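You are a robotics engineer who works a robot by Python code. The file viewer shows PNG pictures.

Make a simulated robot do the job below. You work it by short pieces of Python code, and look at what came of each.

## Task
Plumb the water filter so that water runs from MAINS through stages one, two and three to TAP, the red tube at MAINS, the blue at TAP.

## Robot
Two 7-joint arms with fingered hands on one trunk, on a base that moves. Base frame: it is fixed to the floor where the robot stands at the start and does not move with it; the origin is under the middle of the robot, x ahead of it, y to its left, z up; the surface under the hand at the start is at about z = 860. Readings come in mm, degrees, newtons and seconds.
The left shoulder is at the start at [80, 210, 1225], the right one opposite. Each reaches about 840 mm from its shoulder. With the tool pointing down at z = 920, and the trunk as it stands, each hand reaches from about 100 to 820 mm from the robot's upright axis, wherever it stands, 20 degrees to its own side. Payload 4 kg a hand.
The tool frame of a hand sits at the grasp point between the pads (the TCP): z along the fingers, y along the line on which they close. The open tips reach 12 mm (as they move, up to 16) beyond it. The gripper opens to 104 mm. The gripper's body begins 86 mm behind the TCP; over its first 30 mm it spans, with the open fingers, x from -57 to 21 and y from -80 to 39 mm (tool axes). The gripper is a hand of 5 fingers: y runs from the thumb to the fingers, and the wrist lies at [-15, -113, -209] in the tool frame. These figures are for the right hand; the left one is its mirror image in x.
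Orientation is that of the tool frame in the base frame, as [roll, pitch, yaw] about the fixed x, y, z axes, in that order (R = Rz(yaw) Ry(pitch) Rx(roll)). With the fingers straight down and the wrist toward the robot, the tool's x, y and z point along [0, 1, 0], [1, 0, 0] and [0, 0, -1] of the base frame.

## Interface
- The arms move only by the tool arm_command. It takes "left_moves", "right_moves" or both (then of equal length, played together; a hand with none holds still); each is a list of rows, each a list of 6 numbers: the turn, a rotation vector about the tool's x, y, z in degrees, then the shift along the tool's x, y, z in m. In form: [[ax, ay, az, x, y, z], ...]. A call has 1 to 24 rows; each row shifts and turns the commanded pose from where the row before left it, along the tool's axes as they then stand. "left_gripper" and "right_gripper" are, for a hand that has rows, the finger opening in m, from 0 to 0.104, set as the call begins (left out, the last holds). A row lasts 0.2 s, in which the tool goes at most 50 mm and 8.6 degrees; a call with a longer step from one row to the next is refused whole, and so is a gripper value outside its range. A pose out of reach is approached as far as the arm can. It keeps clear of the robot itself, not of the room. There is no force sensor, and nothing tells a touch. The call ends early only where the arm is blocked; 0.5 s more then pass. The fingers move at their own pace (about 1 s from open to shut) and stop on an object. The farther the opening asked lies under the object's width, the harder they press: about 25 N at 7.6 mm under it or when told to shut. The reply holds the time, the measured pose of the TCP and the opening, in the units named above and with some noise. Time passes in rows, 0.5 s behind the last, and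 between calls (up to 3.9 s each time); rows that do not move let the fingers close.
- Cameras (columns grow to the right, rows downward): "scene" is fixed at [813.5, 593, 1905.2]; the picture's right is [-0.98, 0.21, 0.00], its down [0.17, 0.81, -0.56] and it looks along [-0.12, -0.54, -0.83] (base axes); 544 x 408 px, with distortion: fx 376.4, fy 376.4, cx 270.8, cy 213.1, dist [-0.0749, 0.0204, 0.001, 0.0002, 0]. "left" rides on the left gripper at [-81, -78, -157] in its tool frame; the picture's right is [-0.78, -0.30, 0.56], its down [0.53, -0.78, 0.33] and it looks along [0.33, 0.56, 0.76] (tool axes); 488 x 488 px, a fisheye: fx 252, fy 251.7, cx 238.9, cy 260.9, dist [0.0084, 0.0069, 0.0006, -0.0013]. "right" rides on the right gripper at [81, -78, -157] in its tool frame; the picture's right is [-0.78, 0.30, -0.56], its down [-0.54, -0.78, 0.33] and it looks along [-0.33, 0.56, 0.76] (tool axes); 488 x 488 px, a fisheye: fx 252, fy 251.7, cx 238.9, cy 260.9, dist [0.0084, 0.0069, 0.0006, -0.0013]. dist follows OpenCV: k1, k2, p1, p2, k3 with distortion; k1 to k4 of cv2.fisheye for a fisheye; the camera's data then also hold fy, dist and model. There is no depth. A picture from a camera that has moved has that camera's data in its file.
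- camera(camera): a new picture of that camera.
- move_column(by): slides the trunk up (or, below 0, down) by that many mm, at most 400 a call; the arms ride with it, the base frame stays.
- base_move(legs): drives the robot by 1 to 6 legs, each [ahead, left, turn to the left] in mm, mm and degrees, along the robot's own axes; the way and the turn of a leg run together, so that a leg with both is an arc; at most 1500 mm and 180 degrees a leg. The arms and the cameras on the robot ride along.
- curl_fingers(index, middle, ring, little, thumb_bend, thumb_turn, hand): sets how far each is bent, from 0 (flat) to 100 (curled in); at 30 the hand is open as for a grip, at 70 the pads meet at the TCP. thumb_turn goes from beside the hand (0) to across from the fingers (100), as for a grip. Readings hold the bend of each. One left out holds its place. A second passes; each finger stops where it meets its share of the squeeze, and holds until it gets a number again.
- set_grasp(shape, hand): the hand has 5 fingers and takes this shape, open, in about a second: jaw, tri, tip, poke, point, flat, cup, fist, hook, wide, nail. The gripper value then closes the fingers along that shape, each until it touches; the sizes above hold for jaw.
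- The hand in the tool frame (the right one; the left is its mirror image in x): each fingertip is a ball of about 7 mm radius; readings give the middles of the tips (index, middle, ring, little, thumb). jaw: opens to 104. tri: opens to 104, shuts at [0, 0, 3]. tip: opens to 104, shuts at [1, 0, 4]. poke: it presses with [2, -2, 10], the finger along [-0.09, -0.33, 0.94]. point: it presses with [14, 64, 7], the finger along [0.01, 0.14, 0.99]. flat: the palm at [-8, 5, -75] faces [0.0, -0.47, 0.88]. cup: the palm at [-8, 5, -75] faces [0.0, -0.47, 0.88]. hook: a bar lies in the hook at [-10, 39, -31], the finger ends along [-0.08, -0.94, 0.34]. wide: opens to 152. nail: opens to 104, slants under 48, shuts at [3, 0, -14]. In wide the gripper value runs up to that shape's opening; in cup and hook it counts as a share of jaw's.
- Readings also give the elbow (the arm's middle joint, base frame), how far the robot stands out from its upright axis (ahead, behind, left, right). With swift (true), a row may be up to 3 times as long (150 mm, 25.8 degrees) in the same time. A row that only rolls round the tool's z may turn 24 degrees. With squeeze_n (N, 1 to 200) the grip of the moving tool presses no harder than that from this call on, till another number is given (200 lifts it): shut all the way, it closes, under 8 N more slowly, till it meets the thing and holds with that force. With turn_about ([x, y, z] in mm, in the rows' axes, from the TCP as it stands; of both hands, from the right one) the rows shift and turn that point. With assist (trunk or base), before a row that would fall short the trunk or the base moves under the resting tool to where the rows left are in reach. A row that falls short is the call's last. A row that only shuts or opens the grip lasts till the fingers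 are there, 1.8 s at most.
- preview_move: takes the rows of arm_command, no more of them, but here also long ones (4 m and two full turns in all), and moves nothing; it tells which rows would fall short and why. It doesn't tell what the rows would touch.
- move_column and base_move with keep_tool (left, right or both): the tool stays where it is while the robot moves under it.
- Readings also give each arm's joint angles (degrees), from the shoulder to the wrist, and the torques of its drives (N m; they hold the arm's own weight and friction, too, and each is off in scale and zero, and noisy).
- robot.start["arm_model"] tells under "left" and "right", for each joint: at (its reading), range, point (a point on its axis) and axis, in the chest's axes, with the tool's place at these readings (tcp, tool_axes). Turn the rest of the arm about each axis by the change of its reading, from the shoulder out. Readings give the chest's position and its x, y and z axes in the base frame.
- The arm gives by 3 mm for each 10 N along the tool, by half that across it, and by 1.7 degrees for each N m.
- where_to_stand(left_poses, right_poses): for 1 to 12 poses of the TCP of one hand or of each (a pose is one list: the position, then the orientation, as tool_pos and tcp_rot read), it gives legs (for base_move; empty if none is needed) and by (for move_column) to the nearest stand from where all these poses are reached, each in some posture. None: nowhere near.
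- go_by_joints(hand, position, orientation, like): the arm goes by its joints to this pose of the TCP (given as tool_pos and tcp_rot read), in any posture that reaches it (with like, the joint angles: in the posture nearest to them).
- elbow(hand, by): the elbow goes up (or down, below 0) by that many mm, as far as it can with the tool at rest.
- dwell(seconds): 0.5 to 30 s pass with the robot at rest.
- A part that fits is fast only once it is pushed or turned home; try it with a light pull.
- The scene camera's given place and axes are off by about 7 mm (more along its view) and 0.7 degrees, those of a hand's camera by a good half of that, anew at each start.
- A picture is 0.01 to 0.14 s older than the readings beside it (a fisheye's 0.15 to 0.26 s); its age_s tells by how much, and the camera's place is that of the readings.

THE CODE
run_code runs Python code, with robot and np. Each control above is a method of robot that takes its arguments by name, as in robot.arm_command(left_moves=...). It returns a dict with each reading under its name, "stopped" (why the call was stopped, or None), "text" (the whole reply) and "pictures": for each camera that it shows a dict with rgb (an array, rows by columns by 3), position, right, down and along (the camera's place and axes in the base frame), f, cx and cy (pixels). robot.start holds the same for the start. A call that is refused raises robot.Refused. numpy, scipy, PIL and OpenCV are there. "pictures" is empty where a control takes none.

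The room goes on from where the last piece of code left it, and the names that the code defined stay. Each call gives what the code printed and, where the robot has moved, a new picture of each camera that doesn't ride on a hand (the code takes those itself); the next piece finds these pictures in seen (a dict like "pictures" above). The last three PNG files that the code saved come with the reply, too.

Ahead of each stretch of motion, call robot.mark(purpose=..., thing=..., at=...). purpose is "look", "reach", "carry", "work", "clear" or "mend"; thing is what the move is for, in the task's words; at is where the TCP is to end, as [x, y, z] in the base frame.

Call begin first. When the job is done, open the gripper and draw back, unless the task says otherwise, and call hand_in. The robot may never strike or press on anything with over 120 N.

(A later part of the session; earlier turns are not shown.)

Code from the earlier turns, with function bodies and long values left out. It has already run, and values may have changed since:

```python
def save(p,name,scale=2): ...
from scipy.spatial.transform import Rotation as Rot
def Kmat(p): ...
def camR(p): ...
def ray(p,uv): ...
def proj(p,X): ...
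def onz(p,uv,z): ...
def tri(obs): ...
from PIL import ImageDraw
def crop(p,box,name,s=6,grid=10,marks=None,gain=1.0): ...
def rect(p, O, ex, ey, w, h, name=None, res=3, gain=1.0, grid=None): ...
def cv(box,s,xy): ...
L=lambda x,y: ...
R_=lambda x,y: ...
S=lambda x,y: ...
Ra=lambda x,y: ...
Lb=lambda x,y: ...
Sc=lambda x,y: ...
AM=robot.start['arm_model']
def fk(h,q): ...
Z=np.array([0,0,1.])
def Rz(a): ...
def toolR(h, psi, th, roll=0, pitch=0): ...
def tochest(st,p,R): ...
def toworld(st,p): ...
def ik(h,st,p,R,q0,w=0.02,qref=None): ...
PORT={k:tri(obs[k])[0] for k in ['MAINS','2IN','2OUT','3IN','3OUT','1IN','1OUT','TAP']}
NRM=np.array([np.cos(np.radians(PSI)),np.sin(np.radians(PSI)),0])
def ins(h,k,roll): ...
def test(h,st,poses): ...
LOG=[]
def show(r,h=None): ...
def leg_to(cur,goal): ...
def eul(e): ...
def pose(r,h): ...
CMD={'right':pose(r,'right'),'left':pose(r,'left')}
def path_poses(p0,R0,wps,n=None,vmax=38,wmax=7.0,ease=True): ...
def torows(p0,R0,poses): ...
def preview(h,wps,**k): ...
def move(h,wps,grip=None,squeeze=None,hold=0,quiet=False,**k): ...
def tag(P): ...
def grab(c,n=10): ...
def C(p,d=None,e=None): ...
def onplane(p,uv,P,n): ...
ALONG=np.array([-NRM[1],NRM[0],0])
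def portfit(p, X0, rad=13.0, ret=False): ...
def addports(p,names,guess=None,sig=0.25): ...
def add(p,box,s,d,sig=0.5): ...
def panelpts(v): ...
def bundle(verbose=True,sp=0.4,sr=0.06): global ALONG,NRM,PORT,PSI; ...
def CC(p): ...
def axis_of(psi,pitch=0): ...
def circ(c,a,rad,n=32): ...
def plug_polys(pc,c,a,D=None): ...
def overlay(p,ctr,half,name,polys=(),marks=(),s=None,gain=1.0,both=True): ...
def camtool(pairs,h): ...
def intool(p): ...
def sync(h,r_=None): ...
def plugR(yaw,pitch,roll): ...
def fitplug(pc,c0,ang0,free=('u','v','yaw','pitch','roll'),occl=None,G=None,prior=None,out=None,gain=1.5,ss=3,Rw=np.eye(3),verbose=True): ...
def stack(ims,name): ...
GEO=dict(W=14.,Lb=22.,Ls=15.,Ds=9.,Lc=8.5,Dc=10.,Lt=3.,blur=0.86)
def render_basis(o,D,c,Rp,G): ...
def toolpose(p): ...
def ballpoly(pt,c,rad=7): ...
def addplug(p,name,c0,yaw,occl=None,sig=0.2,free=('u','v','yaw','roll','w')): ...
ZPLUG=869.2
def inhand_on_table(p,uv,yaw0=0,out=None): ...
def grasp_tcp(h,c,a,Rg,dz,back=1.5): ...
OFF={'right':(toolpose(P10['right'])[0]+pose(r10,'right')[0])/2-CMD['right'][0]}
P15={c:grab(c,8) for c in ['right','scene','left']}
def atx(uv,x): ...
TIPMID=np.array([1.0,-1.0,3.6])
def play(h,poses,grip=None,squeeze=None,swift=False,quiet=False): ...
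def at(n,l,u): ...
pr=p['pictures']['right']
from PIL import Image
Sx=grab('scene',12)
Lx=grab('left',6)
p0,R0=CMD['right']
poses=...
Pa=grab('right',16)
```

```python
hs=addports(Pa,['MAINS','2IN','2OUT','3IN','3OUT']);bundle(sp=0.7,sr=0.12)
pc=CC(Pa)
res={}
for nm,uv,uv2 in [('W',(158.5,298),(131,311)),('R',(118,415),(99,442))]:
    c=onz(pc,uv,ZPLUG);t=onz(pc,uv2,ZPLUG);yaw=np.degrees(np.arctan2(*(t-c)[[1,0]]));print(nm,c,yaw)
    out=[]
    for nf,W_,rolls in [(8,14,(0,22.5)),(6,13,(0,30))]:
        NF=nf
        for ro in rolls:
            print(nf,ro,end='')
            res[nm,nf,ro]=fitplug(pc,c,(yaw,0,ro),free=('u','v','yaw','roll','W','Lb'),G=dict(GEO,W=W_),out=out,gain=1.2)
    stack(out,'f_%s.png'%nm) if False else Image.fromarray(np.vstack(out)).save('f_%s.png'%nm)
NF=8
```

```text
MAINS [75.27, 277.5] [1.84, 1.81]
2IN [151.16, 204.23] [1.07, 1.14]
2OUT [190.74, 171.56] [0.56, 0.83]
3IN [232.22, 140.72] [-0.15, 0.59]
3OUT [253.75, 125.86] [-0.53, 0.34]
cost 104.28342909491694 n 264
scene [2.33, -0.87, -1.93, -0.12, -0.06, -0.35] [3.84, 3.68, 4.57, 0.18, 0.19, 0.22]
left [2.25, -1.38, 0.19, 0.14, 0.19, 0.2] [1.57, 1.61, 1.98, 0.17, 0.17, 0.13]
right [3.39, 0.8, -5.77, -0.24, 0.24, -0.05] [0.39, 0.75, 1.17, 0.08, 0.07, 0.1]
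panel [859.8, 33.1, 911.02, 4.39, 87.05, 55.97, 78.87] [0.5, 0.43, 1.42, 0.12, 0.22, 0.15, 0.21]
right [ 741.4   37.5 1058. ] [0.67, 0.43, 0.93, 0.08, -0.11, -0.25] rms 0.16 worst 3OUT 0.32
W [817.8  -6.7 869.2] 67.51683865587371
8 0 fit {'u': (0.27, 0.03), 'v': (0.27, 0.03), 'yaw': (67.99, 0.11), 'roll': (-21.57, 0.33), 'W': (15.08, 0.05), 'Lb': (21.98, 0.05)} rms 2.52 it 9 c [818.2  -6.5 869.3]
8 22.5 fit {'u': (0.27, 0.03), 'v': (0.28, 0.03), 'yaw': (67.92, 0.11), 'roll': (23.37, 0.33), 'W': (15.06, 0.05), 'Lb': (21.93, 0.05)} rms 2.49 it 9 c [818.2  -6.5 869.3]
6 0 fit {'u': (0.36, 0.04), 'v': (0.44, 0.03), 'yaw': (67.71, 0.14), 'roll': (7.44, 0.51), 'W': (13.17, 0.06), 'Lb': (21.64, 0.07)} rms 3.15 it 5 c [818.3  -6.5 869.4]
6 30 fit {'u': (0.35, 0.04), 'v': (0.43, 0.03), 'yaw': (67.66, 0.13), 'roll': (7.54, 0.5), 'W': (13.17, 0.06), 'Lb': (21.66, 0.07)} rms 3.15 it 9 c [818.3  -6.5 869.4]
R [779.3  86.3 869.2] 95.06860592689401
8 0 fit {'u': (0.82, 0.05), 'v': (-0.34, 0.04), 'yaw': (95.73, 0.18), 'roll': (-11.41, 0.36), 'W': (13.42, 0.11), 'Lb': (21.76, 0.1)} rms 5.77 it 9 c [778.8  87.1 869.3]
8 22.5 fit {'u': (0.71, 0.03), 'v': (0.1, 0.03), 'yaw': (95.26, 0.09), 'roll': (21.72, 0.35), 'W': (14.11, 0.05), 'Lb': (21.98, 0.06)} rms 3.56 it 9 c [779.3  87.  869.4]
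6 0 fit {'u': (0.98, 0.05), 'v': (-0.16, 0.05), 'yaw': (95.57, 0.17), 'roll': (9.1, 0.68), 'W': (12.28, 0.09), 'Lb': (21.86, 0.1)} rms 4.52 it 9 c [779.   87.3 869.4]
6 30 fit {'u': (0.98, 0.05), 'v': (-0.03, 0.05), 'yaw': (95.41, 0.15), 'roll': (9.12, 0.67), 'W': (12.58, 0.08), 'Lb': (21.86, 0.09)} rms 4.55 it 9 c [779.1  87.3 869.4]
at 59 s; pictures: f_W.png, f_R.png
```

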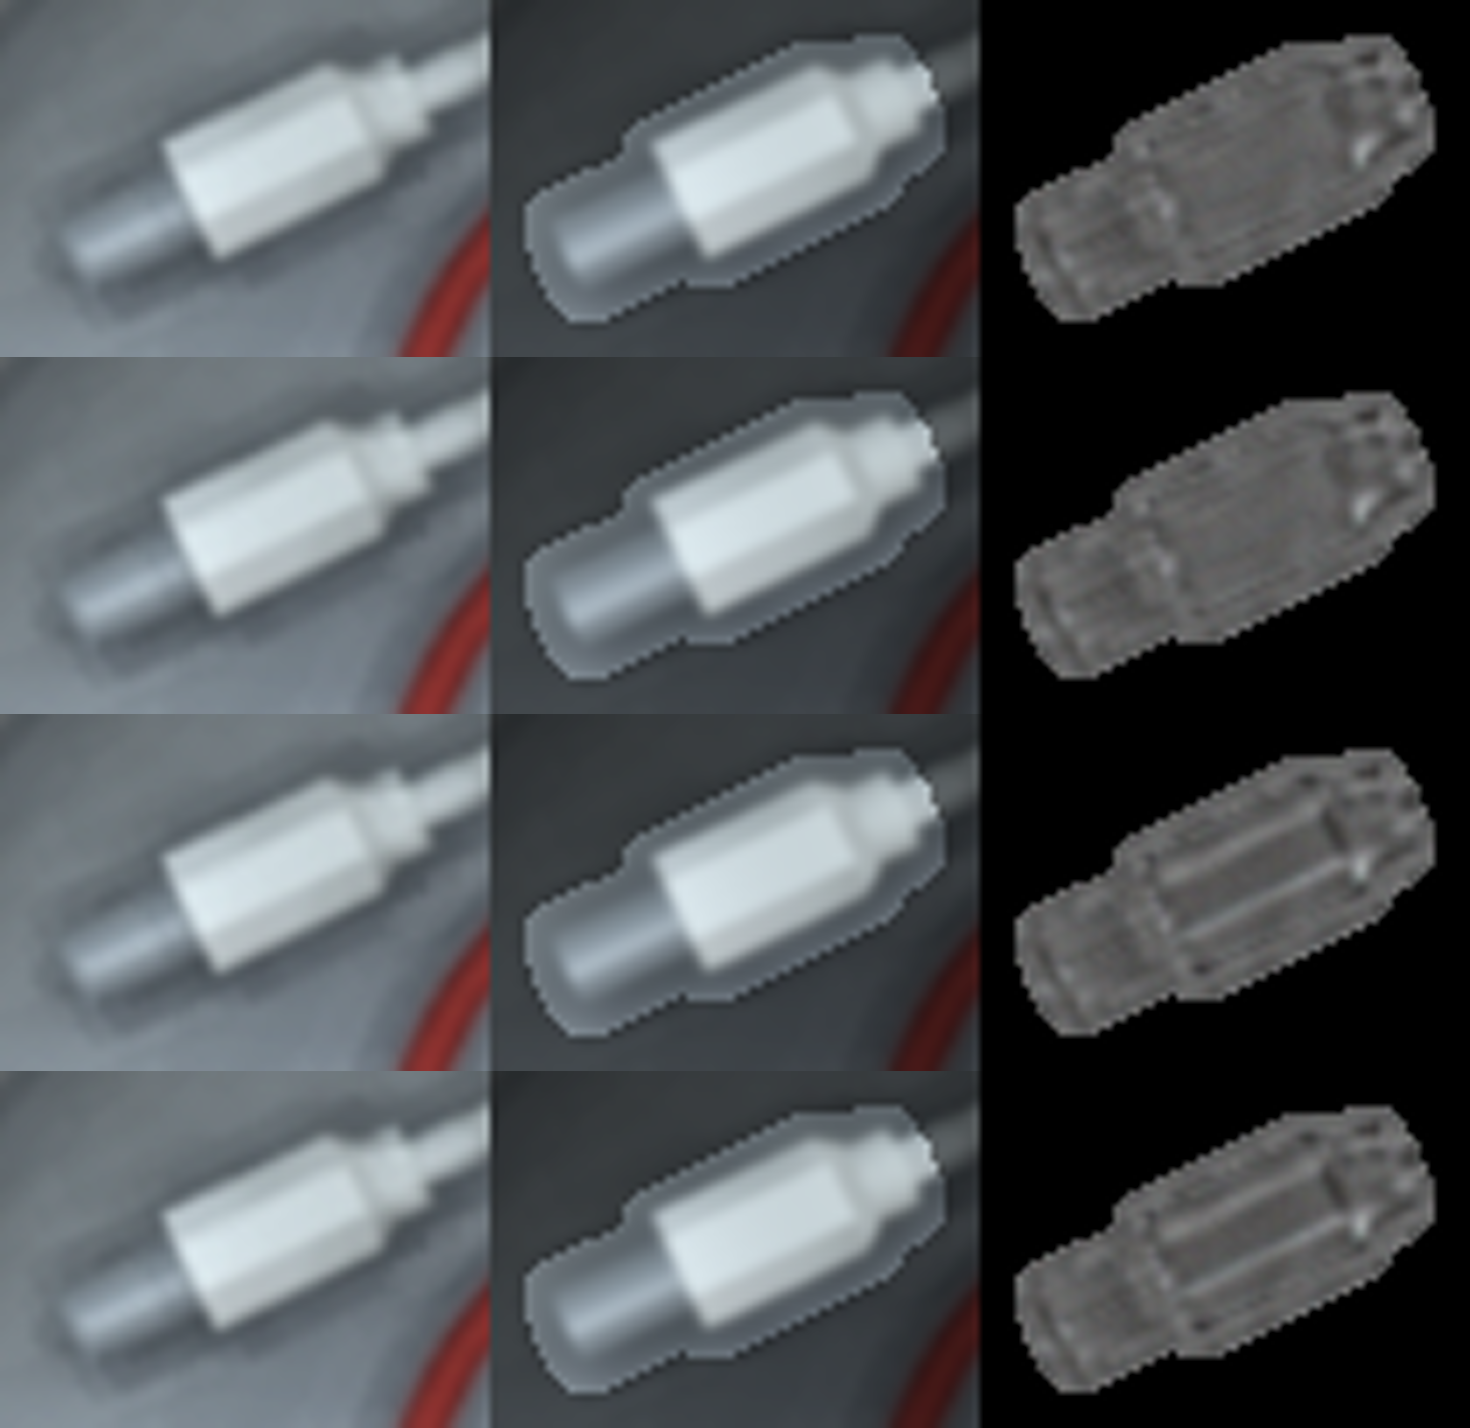

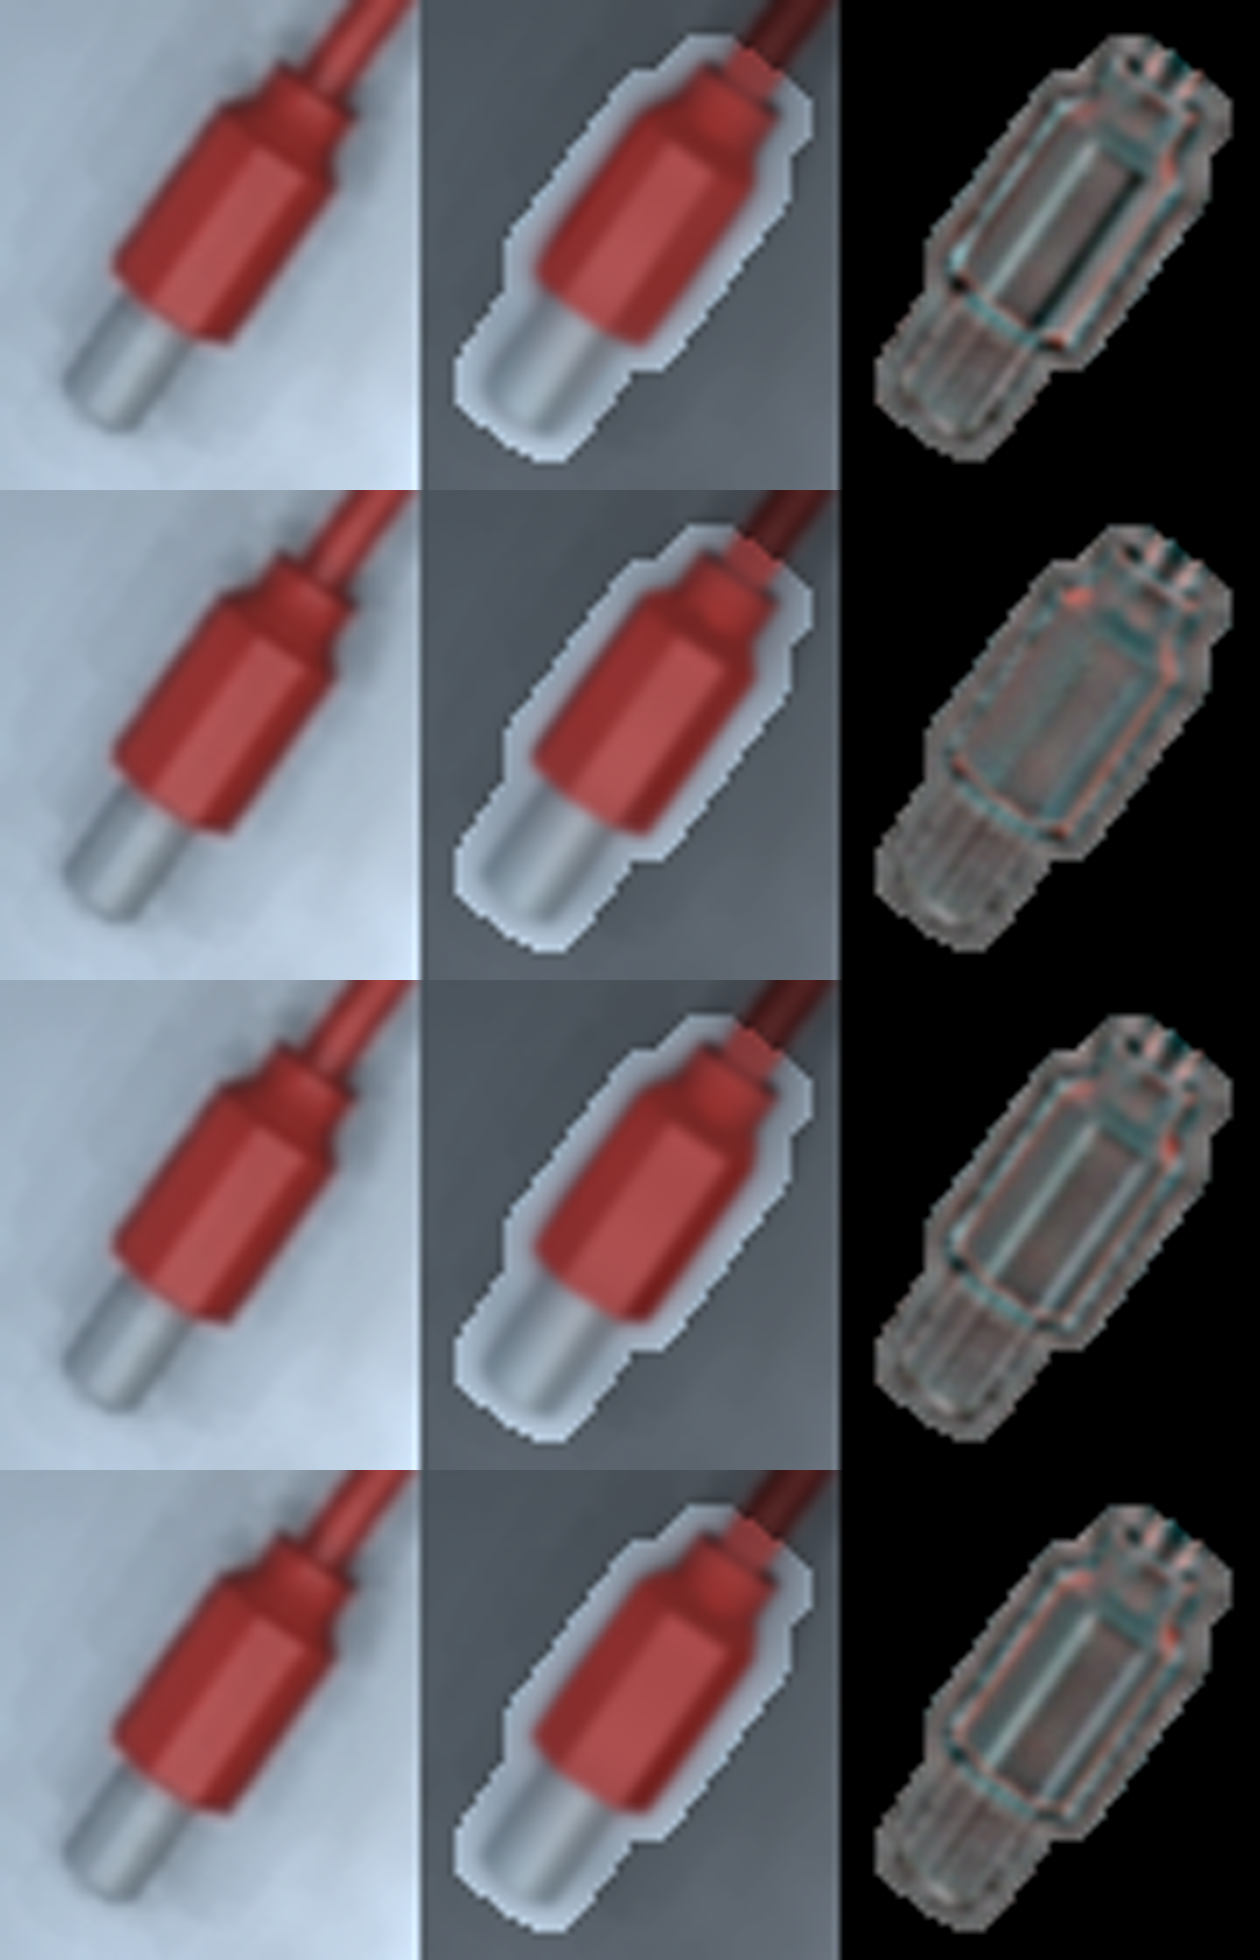

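```python
for r_ in LOG:
    if 'right_tool_pos' in r_:
        p_,R_=pose(r_,'right')
        tilt=np.degrees(np.arcsin(R_[2,0]));hd=np.degrees(np.arctan2(R_[1,0],R_[0,0]))
        print(r_['t'],p_.round(1),'hd %.0f tilt %.0f'%(hd,tilt),r_['right_shape'],r_['right_opening'],r_['right_fingertips'][0],r_['right_fingertips'][4],r_['right_fingertips'][1],r_['right_bend'])
print(TIPMID,OFF,AM['right']['range'],AM['left']['range'])
```

```text
0.9 [ 485.8 -340.1 1234.7] hd 90 tilt 0 tip 103.4 [-0.4, 58.0, 2.6] [0.1, -59.1, 2.1] [-8.9, -2.2, -43.1] [31.0, 90.0, 92.0, 92.0, 30.0, 97.0]
3.0 [ 671.9 -121.3 1237.1] hd 100 tilt 0 tip 103.9 [0.2, 58.1, 1.5] [-0.7, -61.0, 1.3] [-9.2, -3.8, -46.6] [30.0, 93.0, 95.0, 96.0, 30.0, 97.0]
6.3 [743.3 -10.4 925.7] hd 94 tilt 33 tip 35.5 [-0.1, 25.9, 4.1] [0.1, -26.2, 3.2] [-9.0, -3.6, -46.9] [55.0, 93.0, 95.0, 96.0, 56.0, 100.0]
7.7 [740.8  18.  872.9] hd 94 tilt 33 tip 35.5 [-0.1, 25.9, 4.1] [0.1, -26.2, 3.2] [-9.0, -3.6, -46.9] [55.0, 93.0, 95.0, 96.0, 56.0, 100.0]
8.3 [741.2  18.6 871.2] hd 94 tilt 33 tip 35.6 [-0.1, 25.9, 4.1] [0.8, -25.9, 3.1] [-9.0, -3.6, -46.9] [56.0, 93.0, 95.0, 96.0, 55.0, 100.0]
9.0 [741.7  18.7 871.5] hd 95 tilt 33 tip 16.0 [1.2, 16.1, 5.2] [2.0, -18.7, 4.3] [-9.0, -3.6, -46.9] [62.0, 93.0, 95.0, 96.0, 63.0, 100.0]
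9.6 [741.5  18.8 870.8] hd 94 tilt 33 tip 10.1 [3.2, 9.7, 4.6] [1.9, -14.5, 3.1] [-9.0, -3.9, -49.2] [67.0, 94.0, 96.0, 97.0, 65.0, 100.0]
13.2 [826.4 -55.6 910. ] hd -2 tilt 33 tip 9.2 [2.1, 9.9, 5.2] [1.9, -14.5, 3.1] [-8.9, -2.2, -58.8] [67.0, 100.0, 100.0, 100.0, 65.0, 100.0]
18.1 [816.  -23.  875.6] hd 64 tilt 33 tip 26.5 [0.7, 20.1, 4.4] [-0.5, -20.3, 3.6] [-8.9, -4.2, -47.0] [59.0, 93.0, 95.0, 96.0, 60.0, 100.0]
19.0 [818.7 -24.8 872.4] hd 66 tilt 33 tip 26.6 [0.7, 20.1, 4.4] [1.7, -22.1, 2.6] [-8.9, -4.2, -47.0] [59.0, 93.0, 95.0, 96.0, 60.0, 100.0]
21.1 [818.3 -21.9 871.4] hd 66 tilt 33 tip 11.9 [1.4, 9.9, 3.9] [3.4, -14.3, 3.3] [-8.1, -2.8, -56.3] [68.0, 100.0, 100.0, 100.0, 65.0, 100.0]
23.8 [830.7 -57.  911.2] hd 0 tilt 33 tip 0.0 [2.0, 4.2, 4.1] [-0.2, -6.6, 4.2] [-8.1, -2.6, -54.2] [69.0, 98.0, 99.0, 100.0, 70.0, 100.0]
29.7 [817.4 -25.6 875.1] hd 62 tilt 33 tip 27.2 [-0.3, 20.2, 3.6] [0.0, -21.3, 3.5] [-9.2, -4.0, -46.8] [59.0, 93.0, 95.0, 96.0, 60.0, 100.0]
30.4 [817.4 -24.3 872.7] hd 62 tilt 33 tip 28.5 [-0.3, 20.2, 3.6] [1.9, -21.3, 3.4] [-9.2, -4.0, -46.8] [60.0, 93.0, 95.0, 96.0, 59.0, 100.0]
32.3 [818.6 -25.9 871.2] hd 62 tilt 33 tip 13.7 [1.9, 11.2, 4.4] [-0.2, -13.4, 2.2] [-8.4, -4.1, -54.0] [67.0, 97.0, 100.0, 100.0, 65.0, 100.0]
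33.4 [817.9 -26.3 882.4] hd 62 tilt 33 tip 14.2 [0.7, 13.0, 3.9] [0.3, -14.4, 2.6] [-8.0, -1.9, -59.0] [65.0, 100.0, 100.0, 100.0, 64.0, 100.0]
34.2 [817.9 -26.5 882.6] hd 62 tilt 33 tip 14.2 [0.7, 13.0, 3.9] [0.3, -14.4, 2.6] [-7.8, -2.3, -58.6] [65.0, 100.0, 100.0, 100.0, 64.0, 100.0]
35.0 [817.9 -26.5 882.6] hd 62 tilt 33 tip 14.2 [0.7, 13.0, 3.9] [0.3, -14.4, 2.6] [-7.8, -2.3, -58.6] [65.0, 100.0, 100.0, 100.0, 64.0, 100.0]
35.8 [817.8 -26.5 882.6] hd 62 tilt 33 tip 14.2 [0.7, 13.0, 3.9] [0.3, -14.4, 2.6] [-7.8, -2.3, -58.6] [65.0, 100.0, 100.0, 100.0, 64.0, 100.0]
38.4 [828.3 -57.5 911. ] hd 2 tilt 33 tip 14.7 [1.1, 11.6, 2.3] [0.5, -12.2, 1.3] [-7.8, -2.3, -58.6] [67.0, 100.0, 100.0, 100.0, 64.0, 100.0]
43.2 [806.5 -27.3 925.8] hd 53 tilt 25 tip 47.6 [0.4, 31.3, 4.1] [0.4, -32.9, 3.0] [-8.3, -4.4, -47.3] [50.0, 93.0, 95.0, 96.0, 51.0, 100.0]
44.1 [805.6 -27.1 924.7] hd 53 tilt 25 nail 101.5 [-0.4, 56.3, 3.1] [1.0, -58.6, 1.3] [-8.3, -4.4, -47.3] [31.0, 93.0, 95.0, 96.0, 33.0, 97.0]
44.1 [805.6 -27.1 924.7] hd 53 tilt 25 nail 101.5 [-0.4, 56.3, 3.1] [1.0, -58.6, 1.3] [-8.3, -4.4, -47.3] [31.0, 93.0, 95.0, 96.0, 33.0, 97.0]
46.0 [817.1 -27.  900.8] hd 63 tilt 22 nail 25.6 [2.4, 19.2, -14.0] [1.7, -22.2, -14.9] [-9.4, -4.3, -48.1] [72.0, 93.0, 95.0, 96.0, 50.0, 100.0]
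47.1 [796.7 -29.8 900.3] hd 61 tilt 33 nail 24.5 [2.4, 19.2, -14.0] [2.5, -20.7, -15.4] [-8.3, -4.2, -46.9] [71.0, 93.0, 95.0, 96.0, 50.0, 100.0]
48.0 [796.2 -29.9 900. ] hd 61 tilt 33 tip 92.3 [0.4, 57.8, 2.5] [1.2, -58.1, 1.4] [-8.3, -4.2, -46.9] [32.0, 93.0, 95.0, 96.0, 33.0, 97.0]
50.1 [825.5 -22.6 874.4] hd 61 tilt 33 tip 27.1 [0.2, 20.1, 4.3] [0.2, -20.9, 2.7] [-8.3, -4.2, -46.9] [59.0, 93.0, 95.0, 96.0, 59.0, 100.0]
50.6 [826.4 -23.  873.1] hd 61 tilt 33 tip 27.6 [0.2, 20.1, 4.3] [0.3, -22.1, 2.5] [-8.3, -4.2, -46.9] [60.0, 93.0, 95.0, 96.0, 59.0, 100.0]
52.5 [827.2 -21.8 872.2] hd 61 tilt 33 tip 12.4 [1.4, 11.5, 4.4] [-0.5, -13.3, 4.0] [-9.4, -3.1, -54.2] [66.0, 98.0, 100.0, 100.0, 65.0, 100.0]
55.2 [829.7 -57.9 872.3] hd -1 tilt 33 tip 10.8 [1.1, 11.3, 3.9] [0.7, -12.2, 2.6] [-8.8, -2.7, -59.2] [67.0, 100.0, 100.0, 100.0, 66.0, 100.0]
57.3 [850.3 -57.5 915.3] hd -5 tilt 33 tip 10.9 [1.4, 9.7, 2.8] [-1.7, -10.0, 1.4] [-8.5, -2.9, -56.9] [68.0, 99.0, 100.0, 100.0, 66.0, 100.0]
58.6 [766.4 -35.9 881. ] hd 17 tilt 27 tip 0.3 [1.8, 4.2, 4.3] [0.7, -6.3, 3.5] [-7.6, -3.7, -47.8] [70.0, 93.0, 95.0, 97.0, 70.0, 100.0]
[ 1.  -1.   3.6] {'right': array([ 0.9, -0.8,  0.2])} [[-107.0, 107.0], [-66.0, 124.0], [-147.0, 147.0], [2.0, 147.0], [-164.0, 164.0], [-115.0, 115.0], [-172.0, 172.0]] [[-107.0, 107.0], [-66.0, 124.0], [-147.0, 147.0], [2.0, 147.0], [-164.0, 164.0], [-115.0, 115.0], [-172.0, 172.0]]
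at 59 s; pictures: none, as the robot has not moved
```

```python
for k,v in list(globals().items()):
    if isinstance(v,dict) and v.get('cam')=='right' and 'rgb' in v:
        try:
            tp_,Rt_=toolpose(v);print(k,tp_.round(0),round(np.degrees(np.arcsin(Rt_[2,0]))))
        except Exception as e: print(k,e)
```

```text
q_ [741.  19. 872.] 33
pc [760. -34. 888.] 27
pt [-2. -3. -5.] 0
Pa [765. -37. 882.] 27
at 59 s; pictures: none, as the robot has not moved
```

```python
for k in ['P14','P15','P16','P17','P18','P19','P20','P21']:
    v=globals()[k]
    if isinstance(v,dict):
        print(k,list(v.keys())[:4])
        for kk,vv in v.items():
            if isinstance(vv,dict) and vv.get('cam')=='right':
                tp_,Rt_=toolpose(vv);print('   ',kk,tp_.round(0),round(np.degrees(np.arcsin(Rt_[2,0]))))
    else: print(k,type(v))
```

```text
P14 ['right', 'scene']
    right [828. -58. 912.] 33
P15 ['right', 'scene', 'left']
    right [817. -27. 900.] 22
P16 ['right']
    right [825. -24. 875.] 33
P17 ['right']
    right [827. -24. 872.] 33
P18 ['right']
    right [830. -59. 873.] 33
P19 ['right']
    right [829. -59. 872.] 33
P20 ['right', 'scene']
    right [849. -57. 916.] 33
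P21 ['right', 'scene', 'left']
    right [849. -57. 916.] 33
at 59 s; pictures: none, as the robot has not moved
```

```python
Pn=P15['right']
Image.fromarray(np.clip(Pn['rgb']*1.3,0,255).astype(np.uint8)).resize((976,976),Image.LANCZOS).save('r0.png')
pt=intool(Pn)
mk=proj(pt,np.array([[2.4,19.2,-14],[1.7,-22.2,-14.9],[-9.4,-4.3,-48.1],[1,35,-16],[1,-43,-20],[-10,2.5,-30.5]]))
def gam(p,g=0.6): 
    q=dict(p);q['rgb']=255*(np.clip(p['rgb'],0,255)/255.)**g;return q
crop(gam(Pn),(200,220,320,365),'z1.png',s=8,marks=mk,gain=1.2)
print(mk)
```

```text
[[246.6 276.7]
 [231.5 324.9]
 [281.1 300.5]
 [254.8 261. ]
 [226.8 352.3]
 [266.8 298. ]]
at 59 s; pictures: r0.png, z1.png
```

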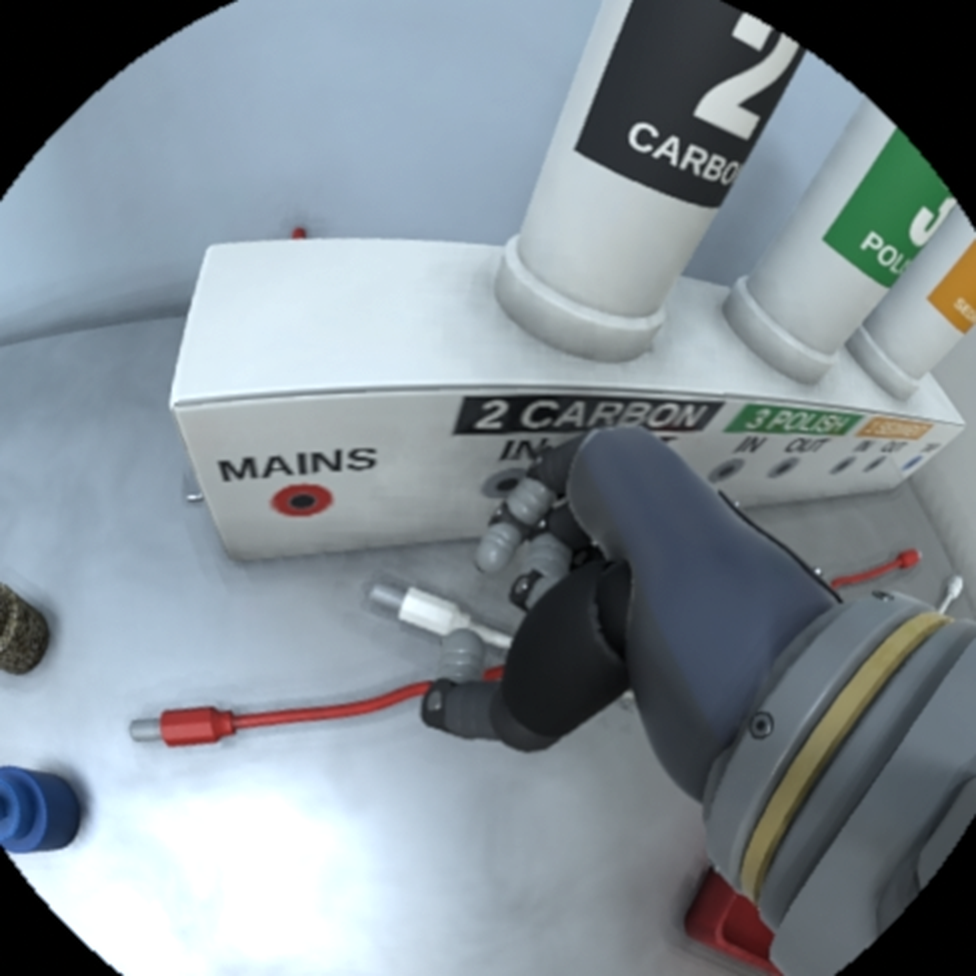

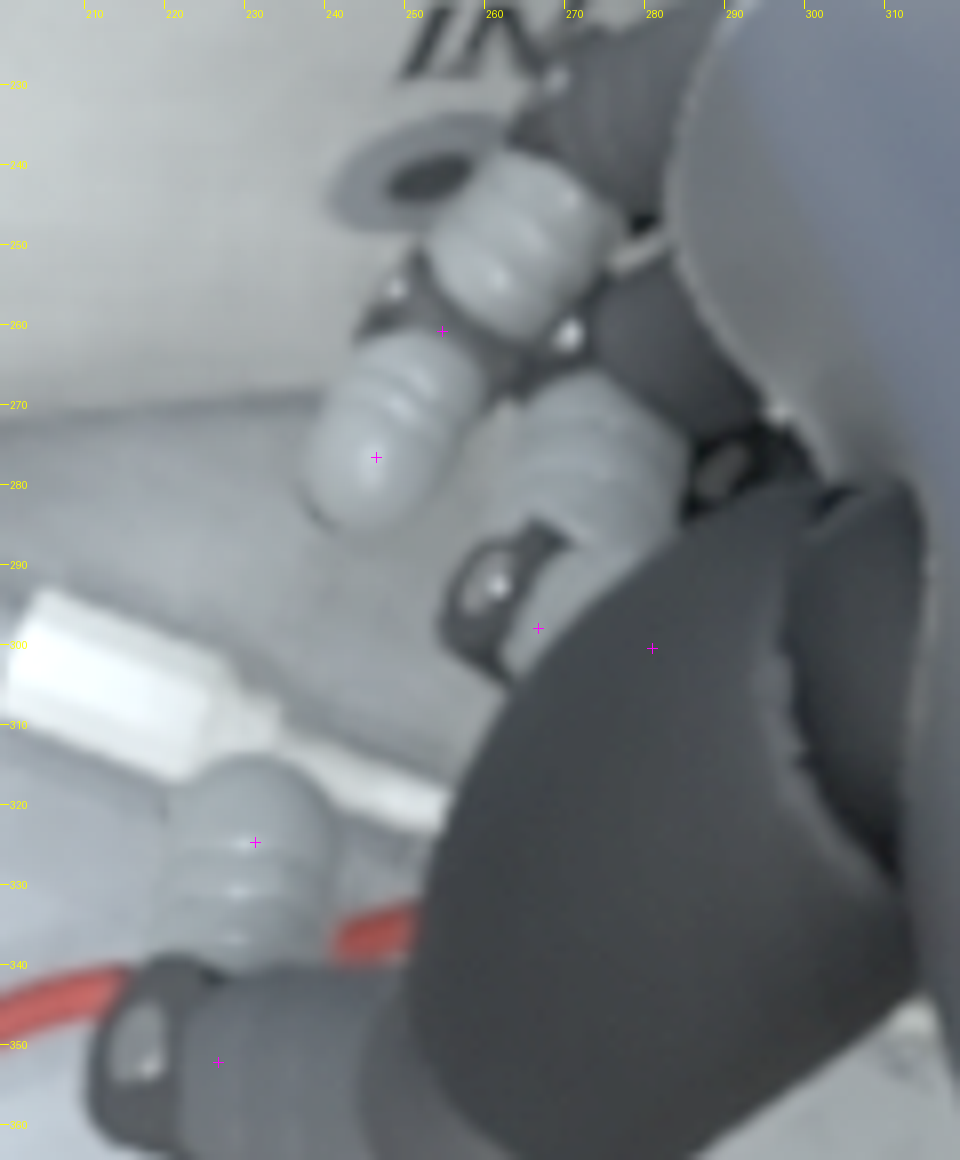

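```python
def topmap(p,name,x0=400,x1=960,y0=-620,y1=560,z=866,res=1.2,gain=1.3,step=100,marks=()):
    pc=CC(p);im=rect(pc,[x1,y1,z],[0,-1,0],[-1,0,0],y1-y0,x1-x0,res=res,gain=gain)
    im=Image.fromarray(im);d=ImageDraw.Draw(im)
    T=lambda x,y:((y1-y)*res,(x1-x)*res)
    for x in range(int(np.ceil(x0/step))*step,int(x1),step):
        for y in range(int(np.ceil(y0/step))*step,int(y1),step):
            X,Y=T(x,y);d.line([(X-4,Y),(X+4,Y)],fill=(255,255,0));d.line([(X,Y-4),(X,Y+4)],fill=(255,255,0))
        d.text((2,T(x,0)[1]-5),str(x),fill=(255,255,0))
    for y in range(int(np.ceil(y0/step))*step,int(y1),step): d.text((T(0,y)[0]-8,2),str(y),fill=(255,255,0))
    for m in marks:
        X,Y=T(m[0],m[1]);d.ellipse([X-3,Y-3,X+3,Y+3],outline=(255,0,255))
    im.save(name)
Sx=grab('scene',12)
topmap(Sx,'m0.png',marks=list(PORT.values()))
topmap(Pa,'m1.png',x0=520,y0=-600,y1=220,res=1.6,gain=1.2)
```

```text
at 59 s; pictures: m0.png, m1.png
```

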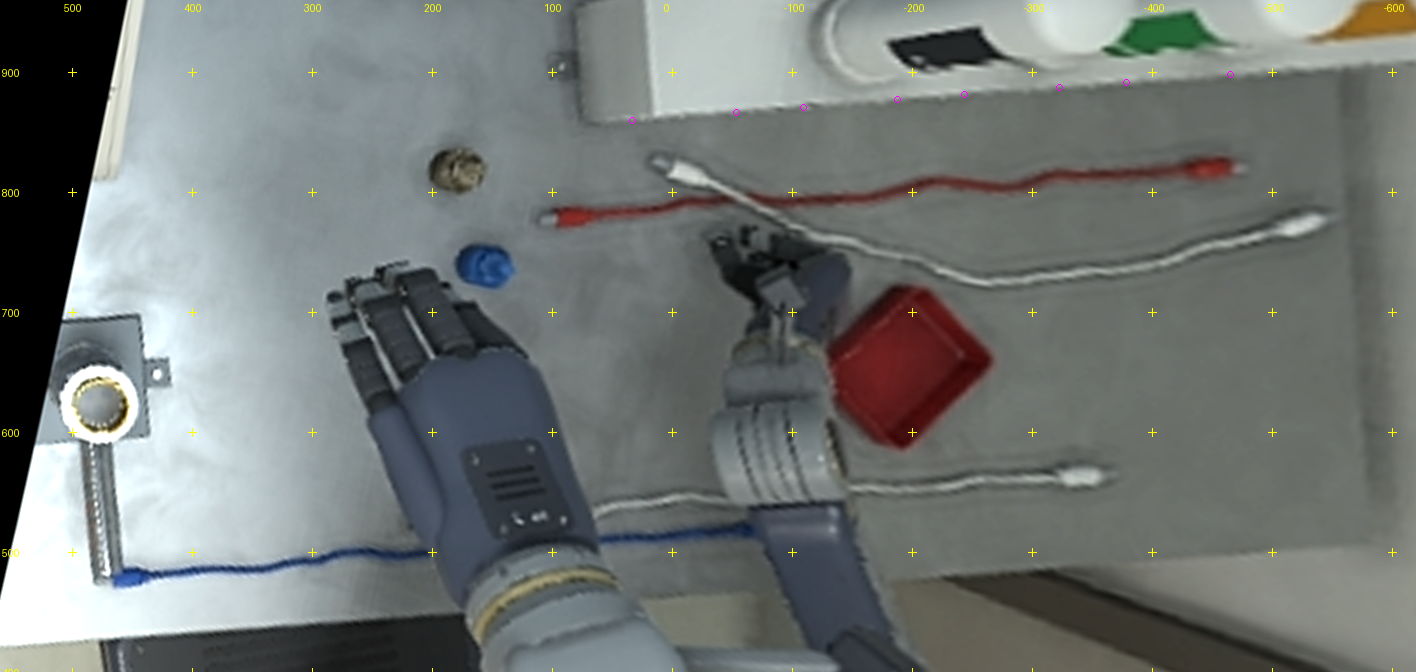

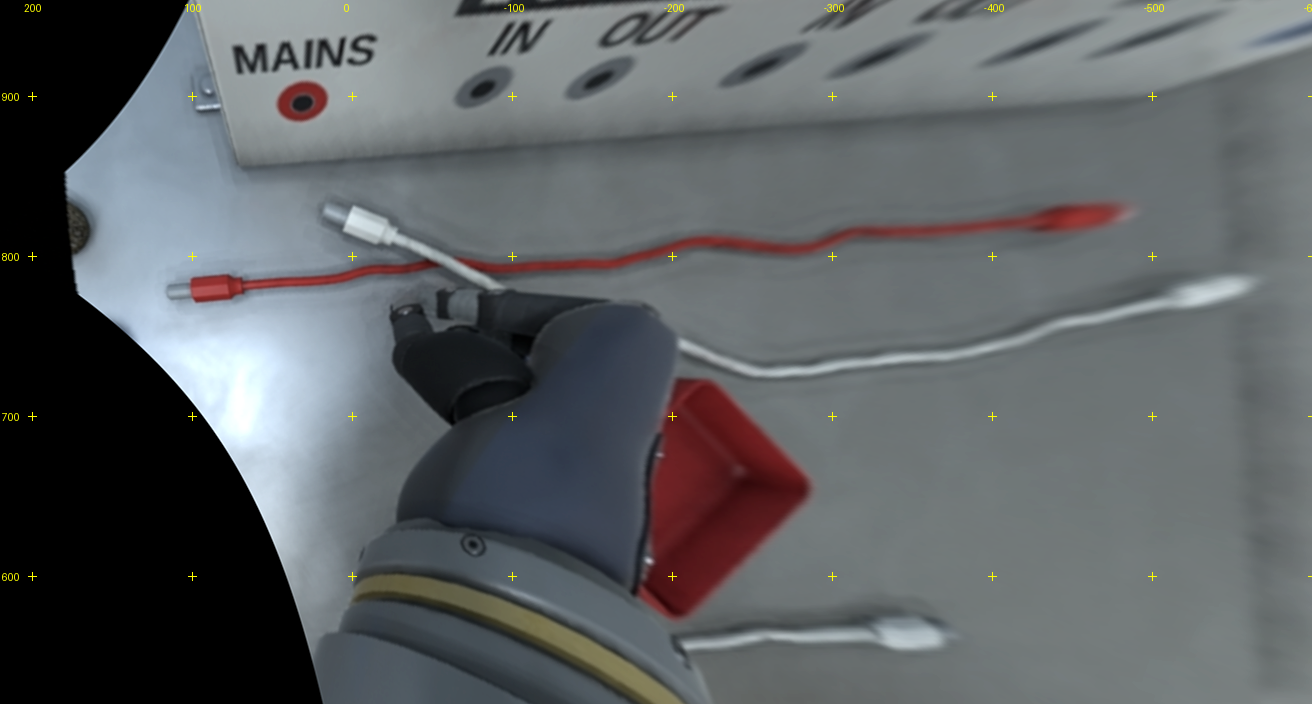

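```python
OFF['right']=np.array([1.1,-0.8,0.1])
c=np.array([818.2,-6.5,869.2]);a=np.array([np.cos(np.radians(67.9)),np.sin(np.radians(67.9)),0])
Rg=toolR('right',63,30)
pg=grasp_tcp('right',c,a,Rg,1.2,back=3)-OFF['right'];print(pg, pg+OFF['right'])
robot.mark(purpose='reach',thing='white tube, left plug',at=pg.round().tolist())
r=move('right',[(np.array([782,-28,899.]),toolR('right',42,29)),(pg+np.array([-3,-3,24]),Rg),(pg+Z*8,Rg),(pg+Z*1.5,Rg)],grip=28,vmax=20,wmax=7.5)
Pb=grab('right',6)
pc=CC(Pb);out=[]
overlay(Pb,proj(pc,c),45,'z1.png',polys=plug_polys(pc,c,a),gain=1.6)
```

```text
[815.7 -11.3 872.9] [816.8 -12.1 873. ]
t 61.0 pos [817.3 -12.6 875.6] err [ 1.6 -1.3  1.2] roterr [0.08, 0.15, 0.4] open 28.2
 tips [-0.3, 20.7, 3.3] [0.1, -21.9, 2.4] q [40.4, 36.2, -48.1, 76.5, 17.8, -55.8, 55.8] elbow [384.5, -159.7, 974.3] chest [139.3, 130.7, 1224.9]
at 61 s; pictures: scene, z1.png
```

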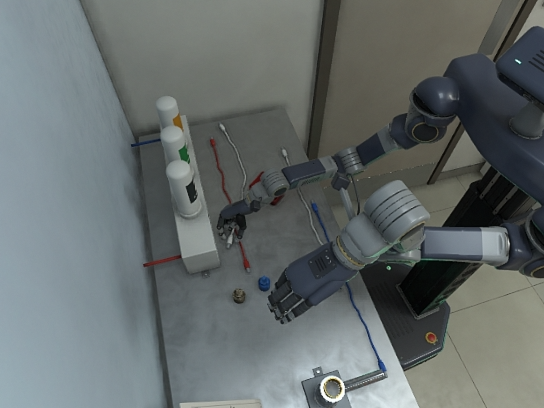

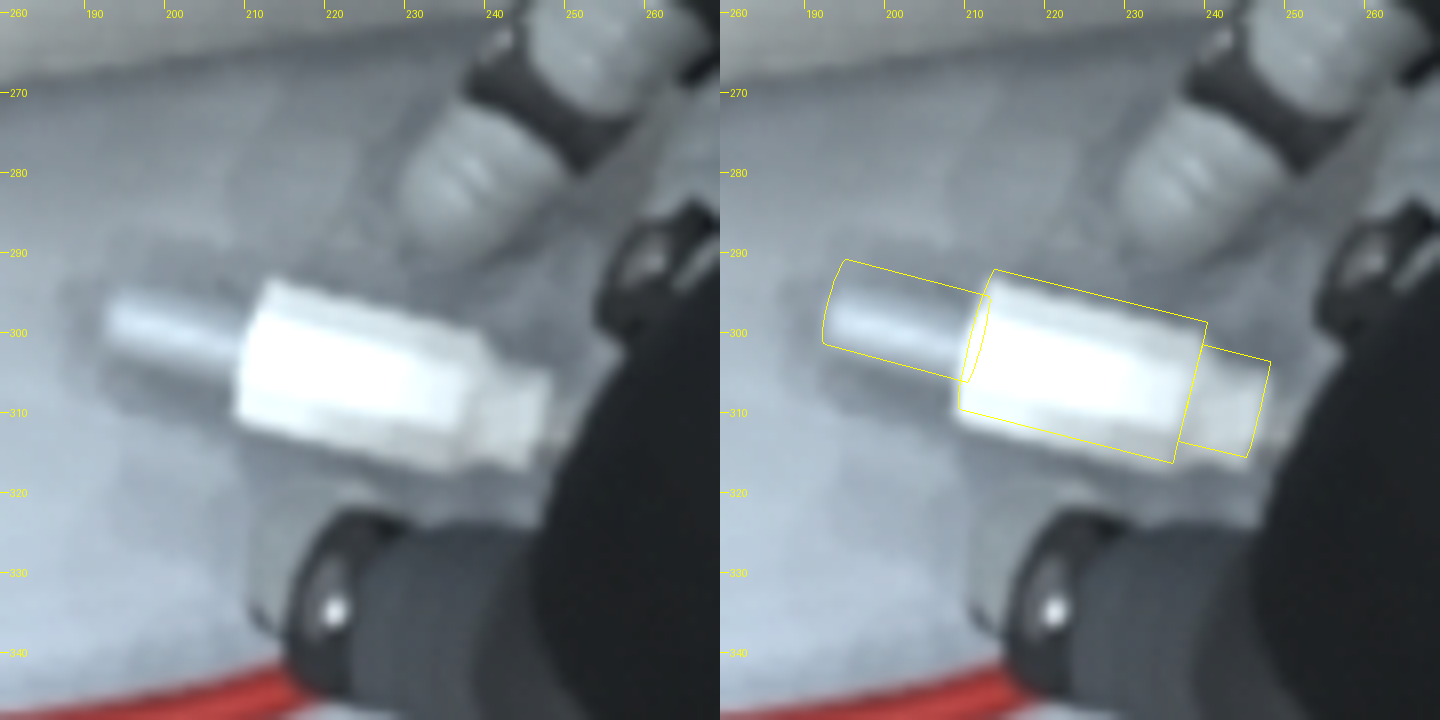

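```python
robot.mark(purpose='carry',thing='white tube: pull it off the wall and off the red tube',at=[680,120,874])
pd=pg+np.array([0,0.3,-1.3])
end=np.array([679,121,873.5]);Re=toolR('right',97,30)
poses=[(pd,Rg)]*8+path_poses(pd,Rg,[(pd+np.array([-6,6,11]),toolR('right',66,30)),(np.array([768,32,885.]),toolR('right',86,30)),(np.array([715,78,879.]),toolR('right',96,30)),(end,Re)],vmax=30,wmax=7.5)
print(len(poses))
r=play('right',poses,grip=0,squeeze=8)
Pc=grab('right',3)
Image.fromarray(np.clip(Pc['rgb']*1.2,0,255).astype(np.uint8)).resize((976,976),Image.LANCZOS).save('r0.png')
```

```text
18
t 65.0 pos [679.1 119.  876.2] err [ 0.1 -2.   2.7] roterr [0.17, 0.28, 0.15] open 14.2
 tips [-0.1, 14.4, 4.5] [0.9, -14.5, 2.8] q [46.7, 24.0, -58.9, 94.8, 33.4, -61.8, 27.9] tq [-0.55, 7.02, 2.04, 6.48, 0.14, 0.81, -0.04]
at 65 s; pictures: scene, r0.png
```

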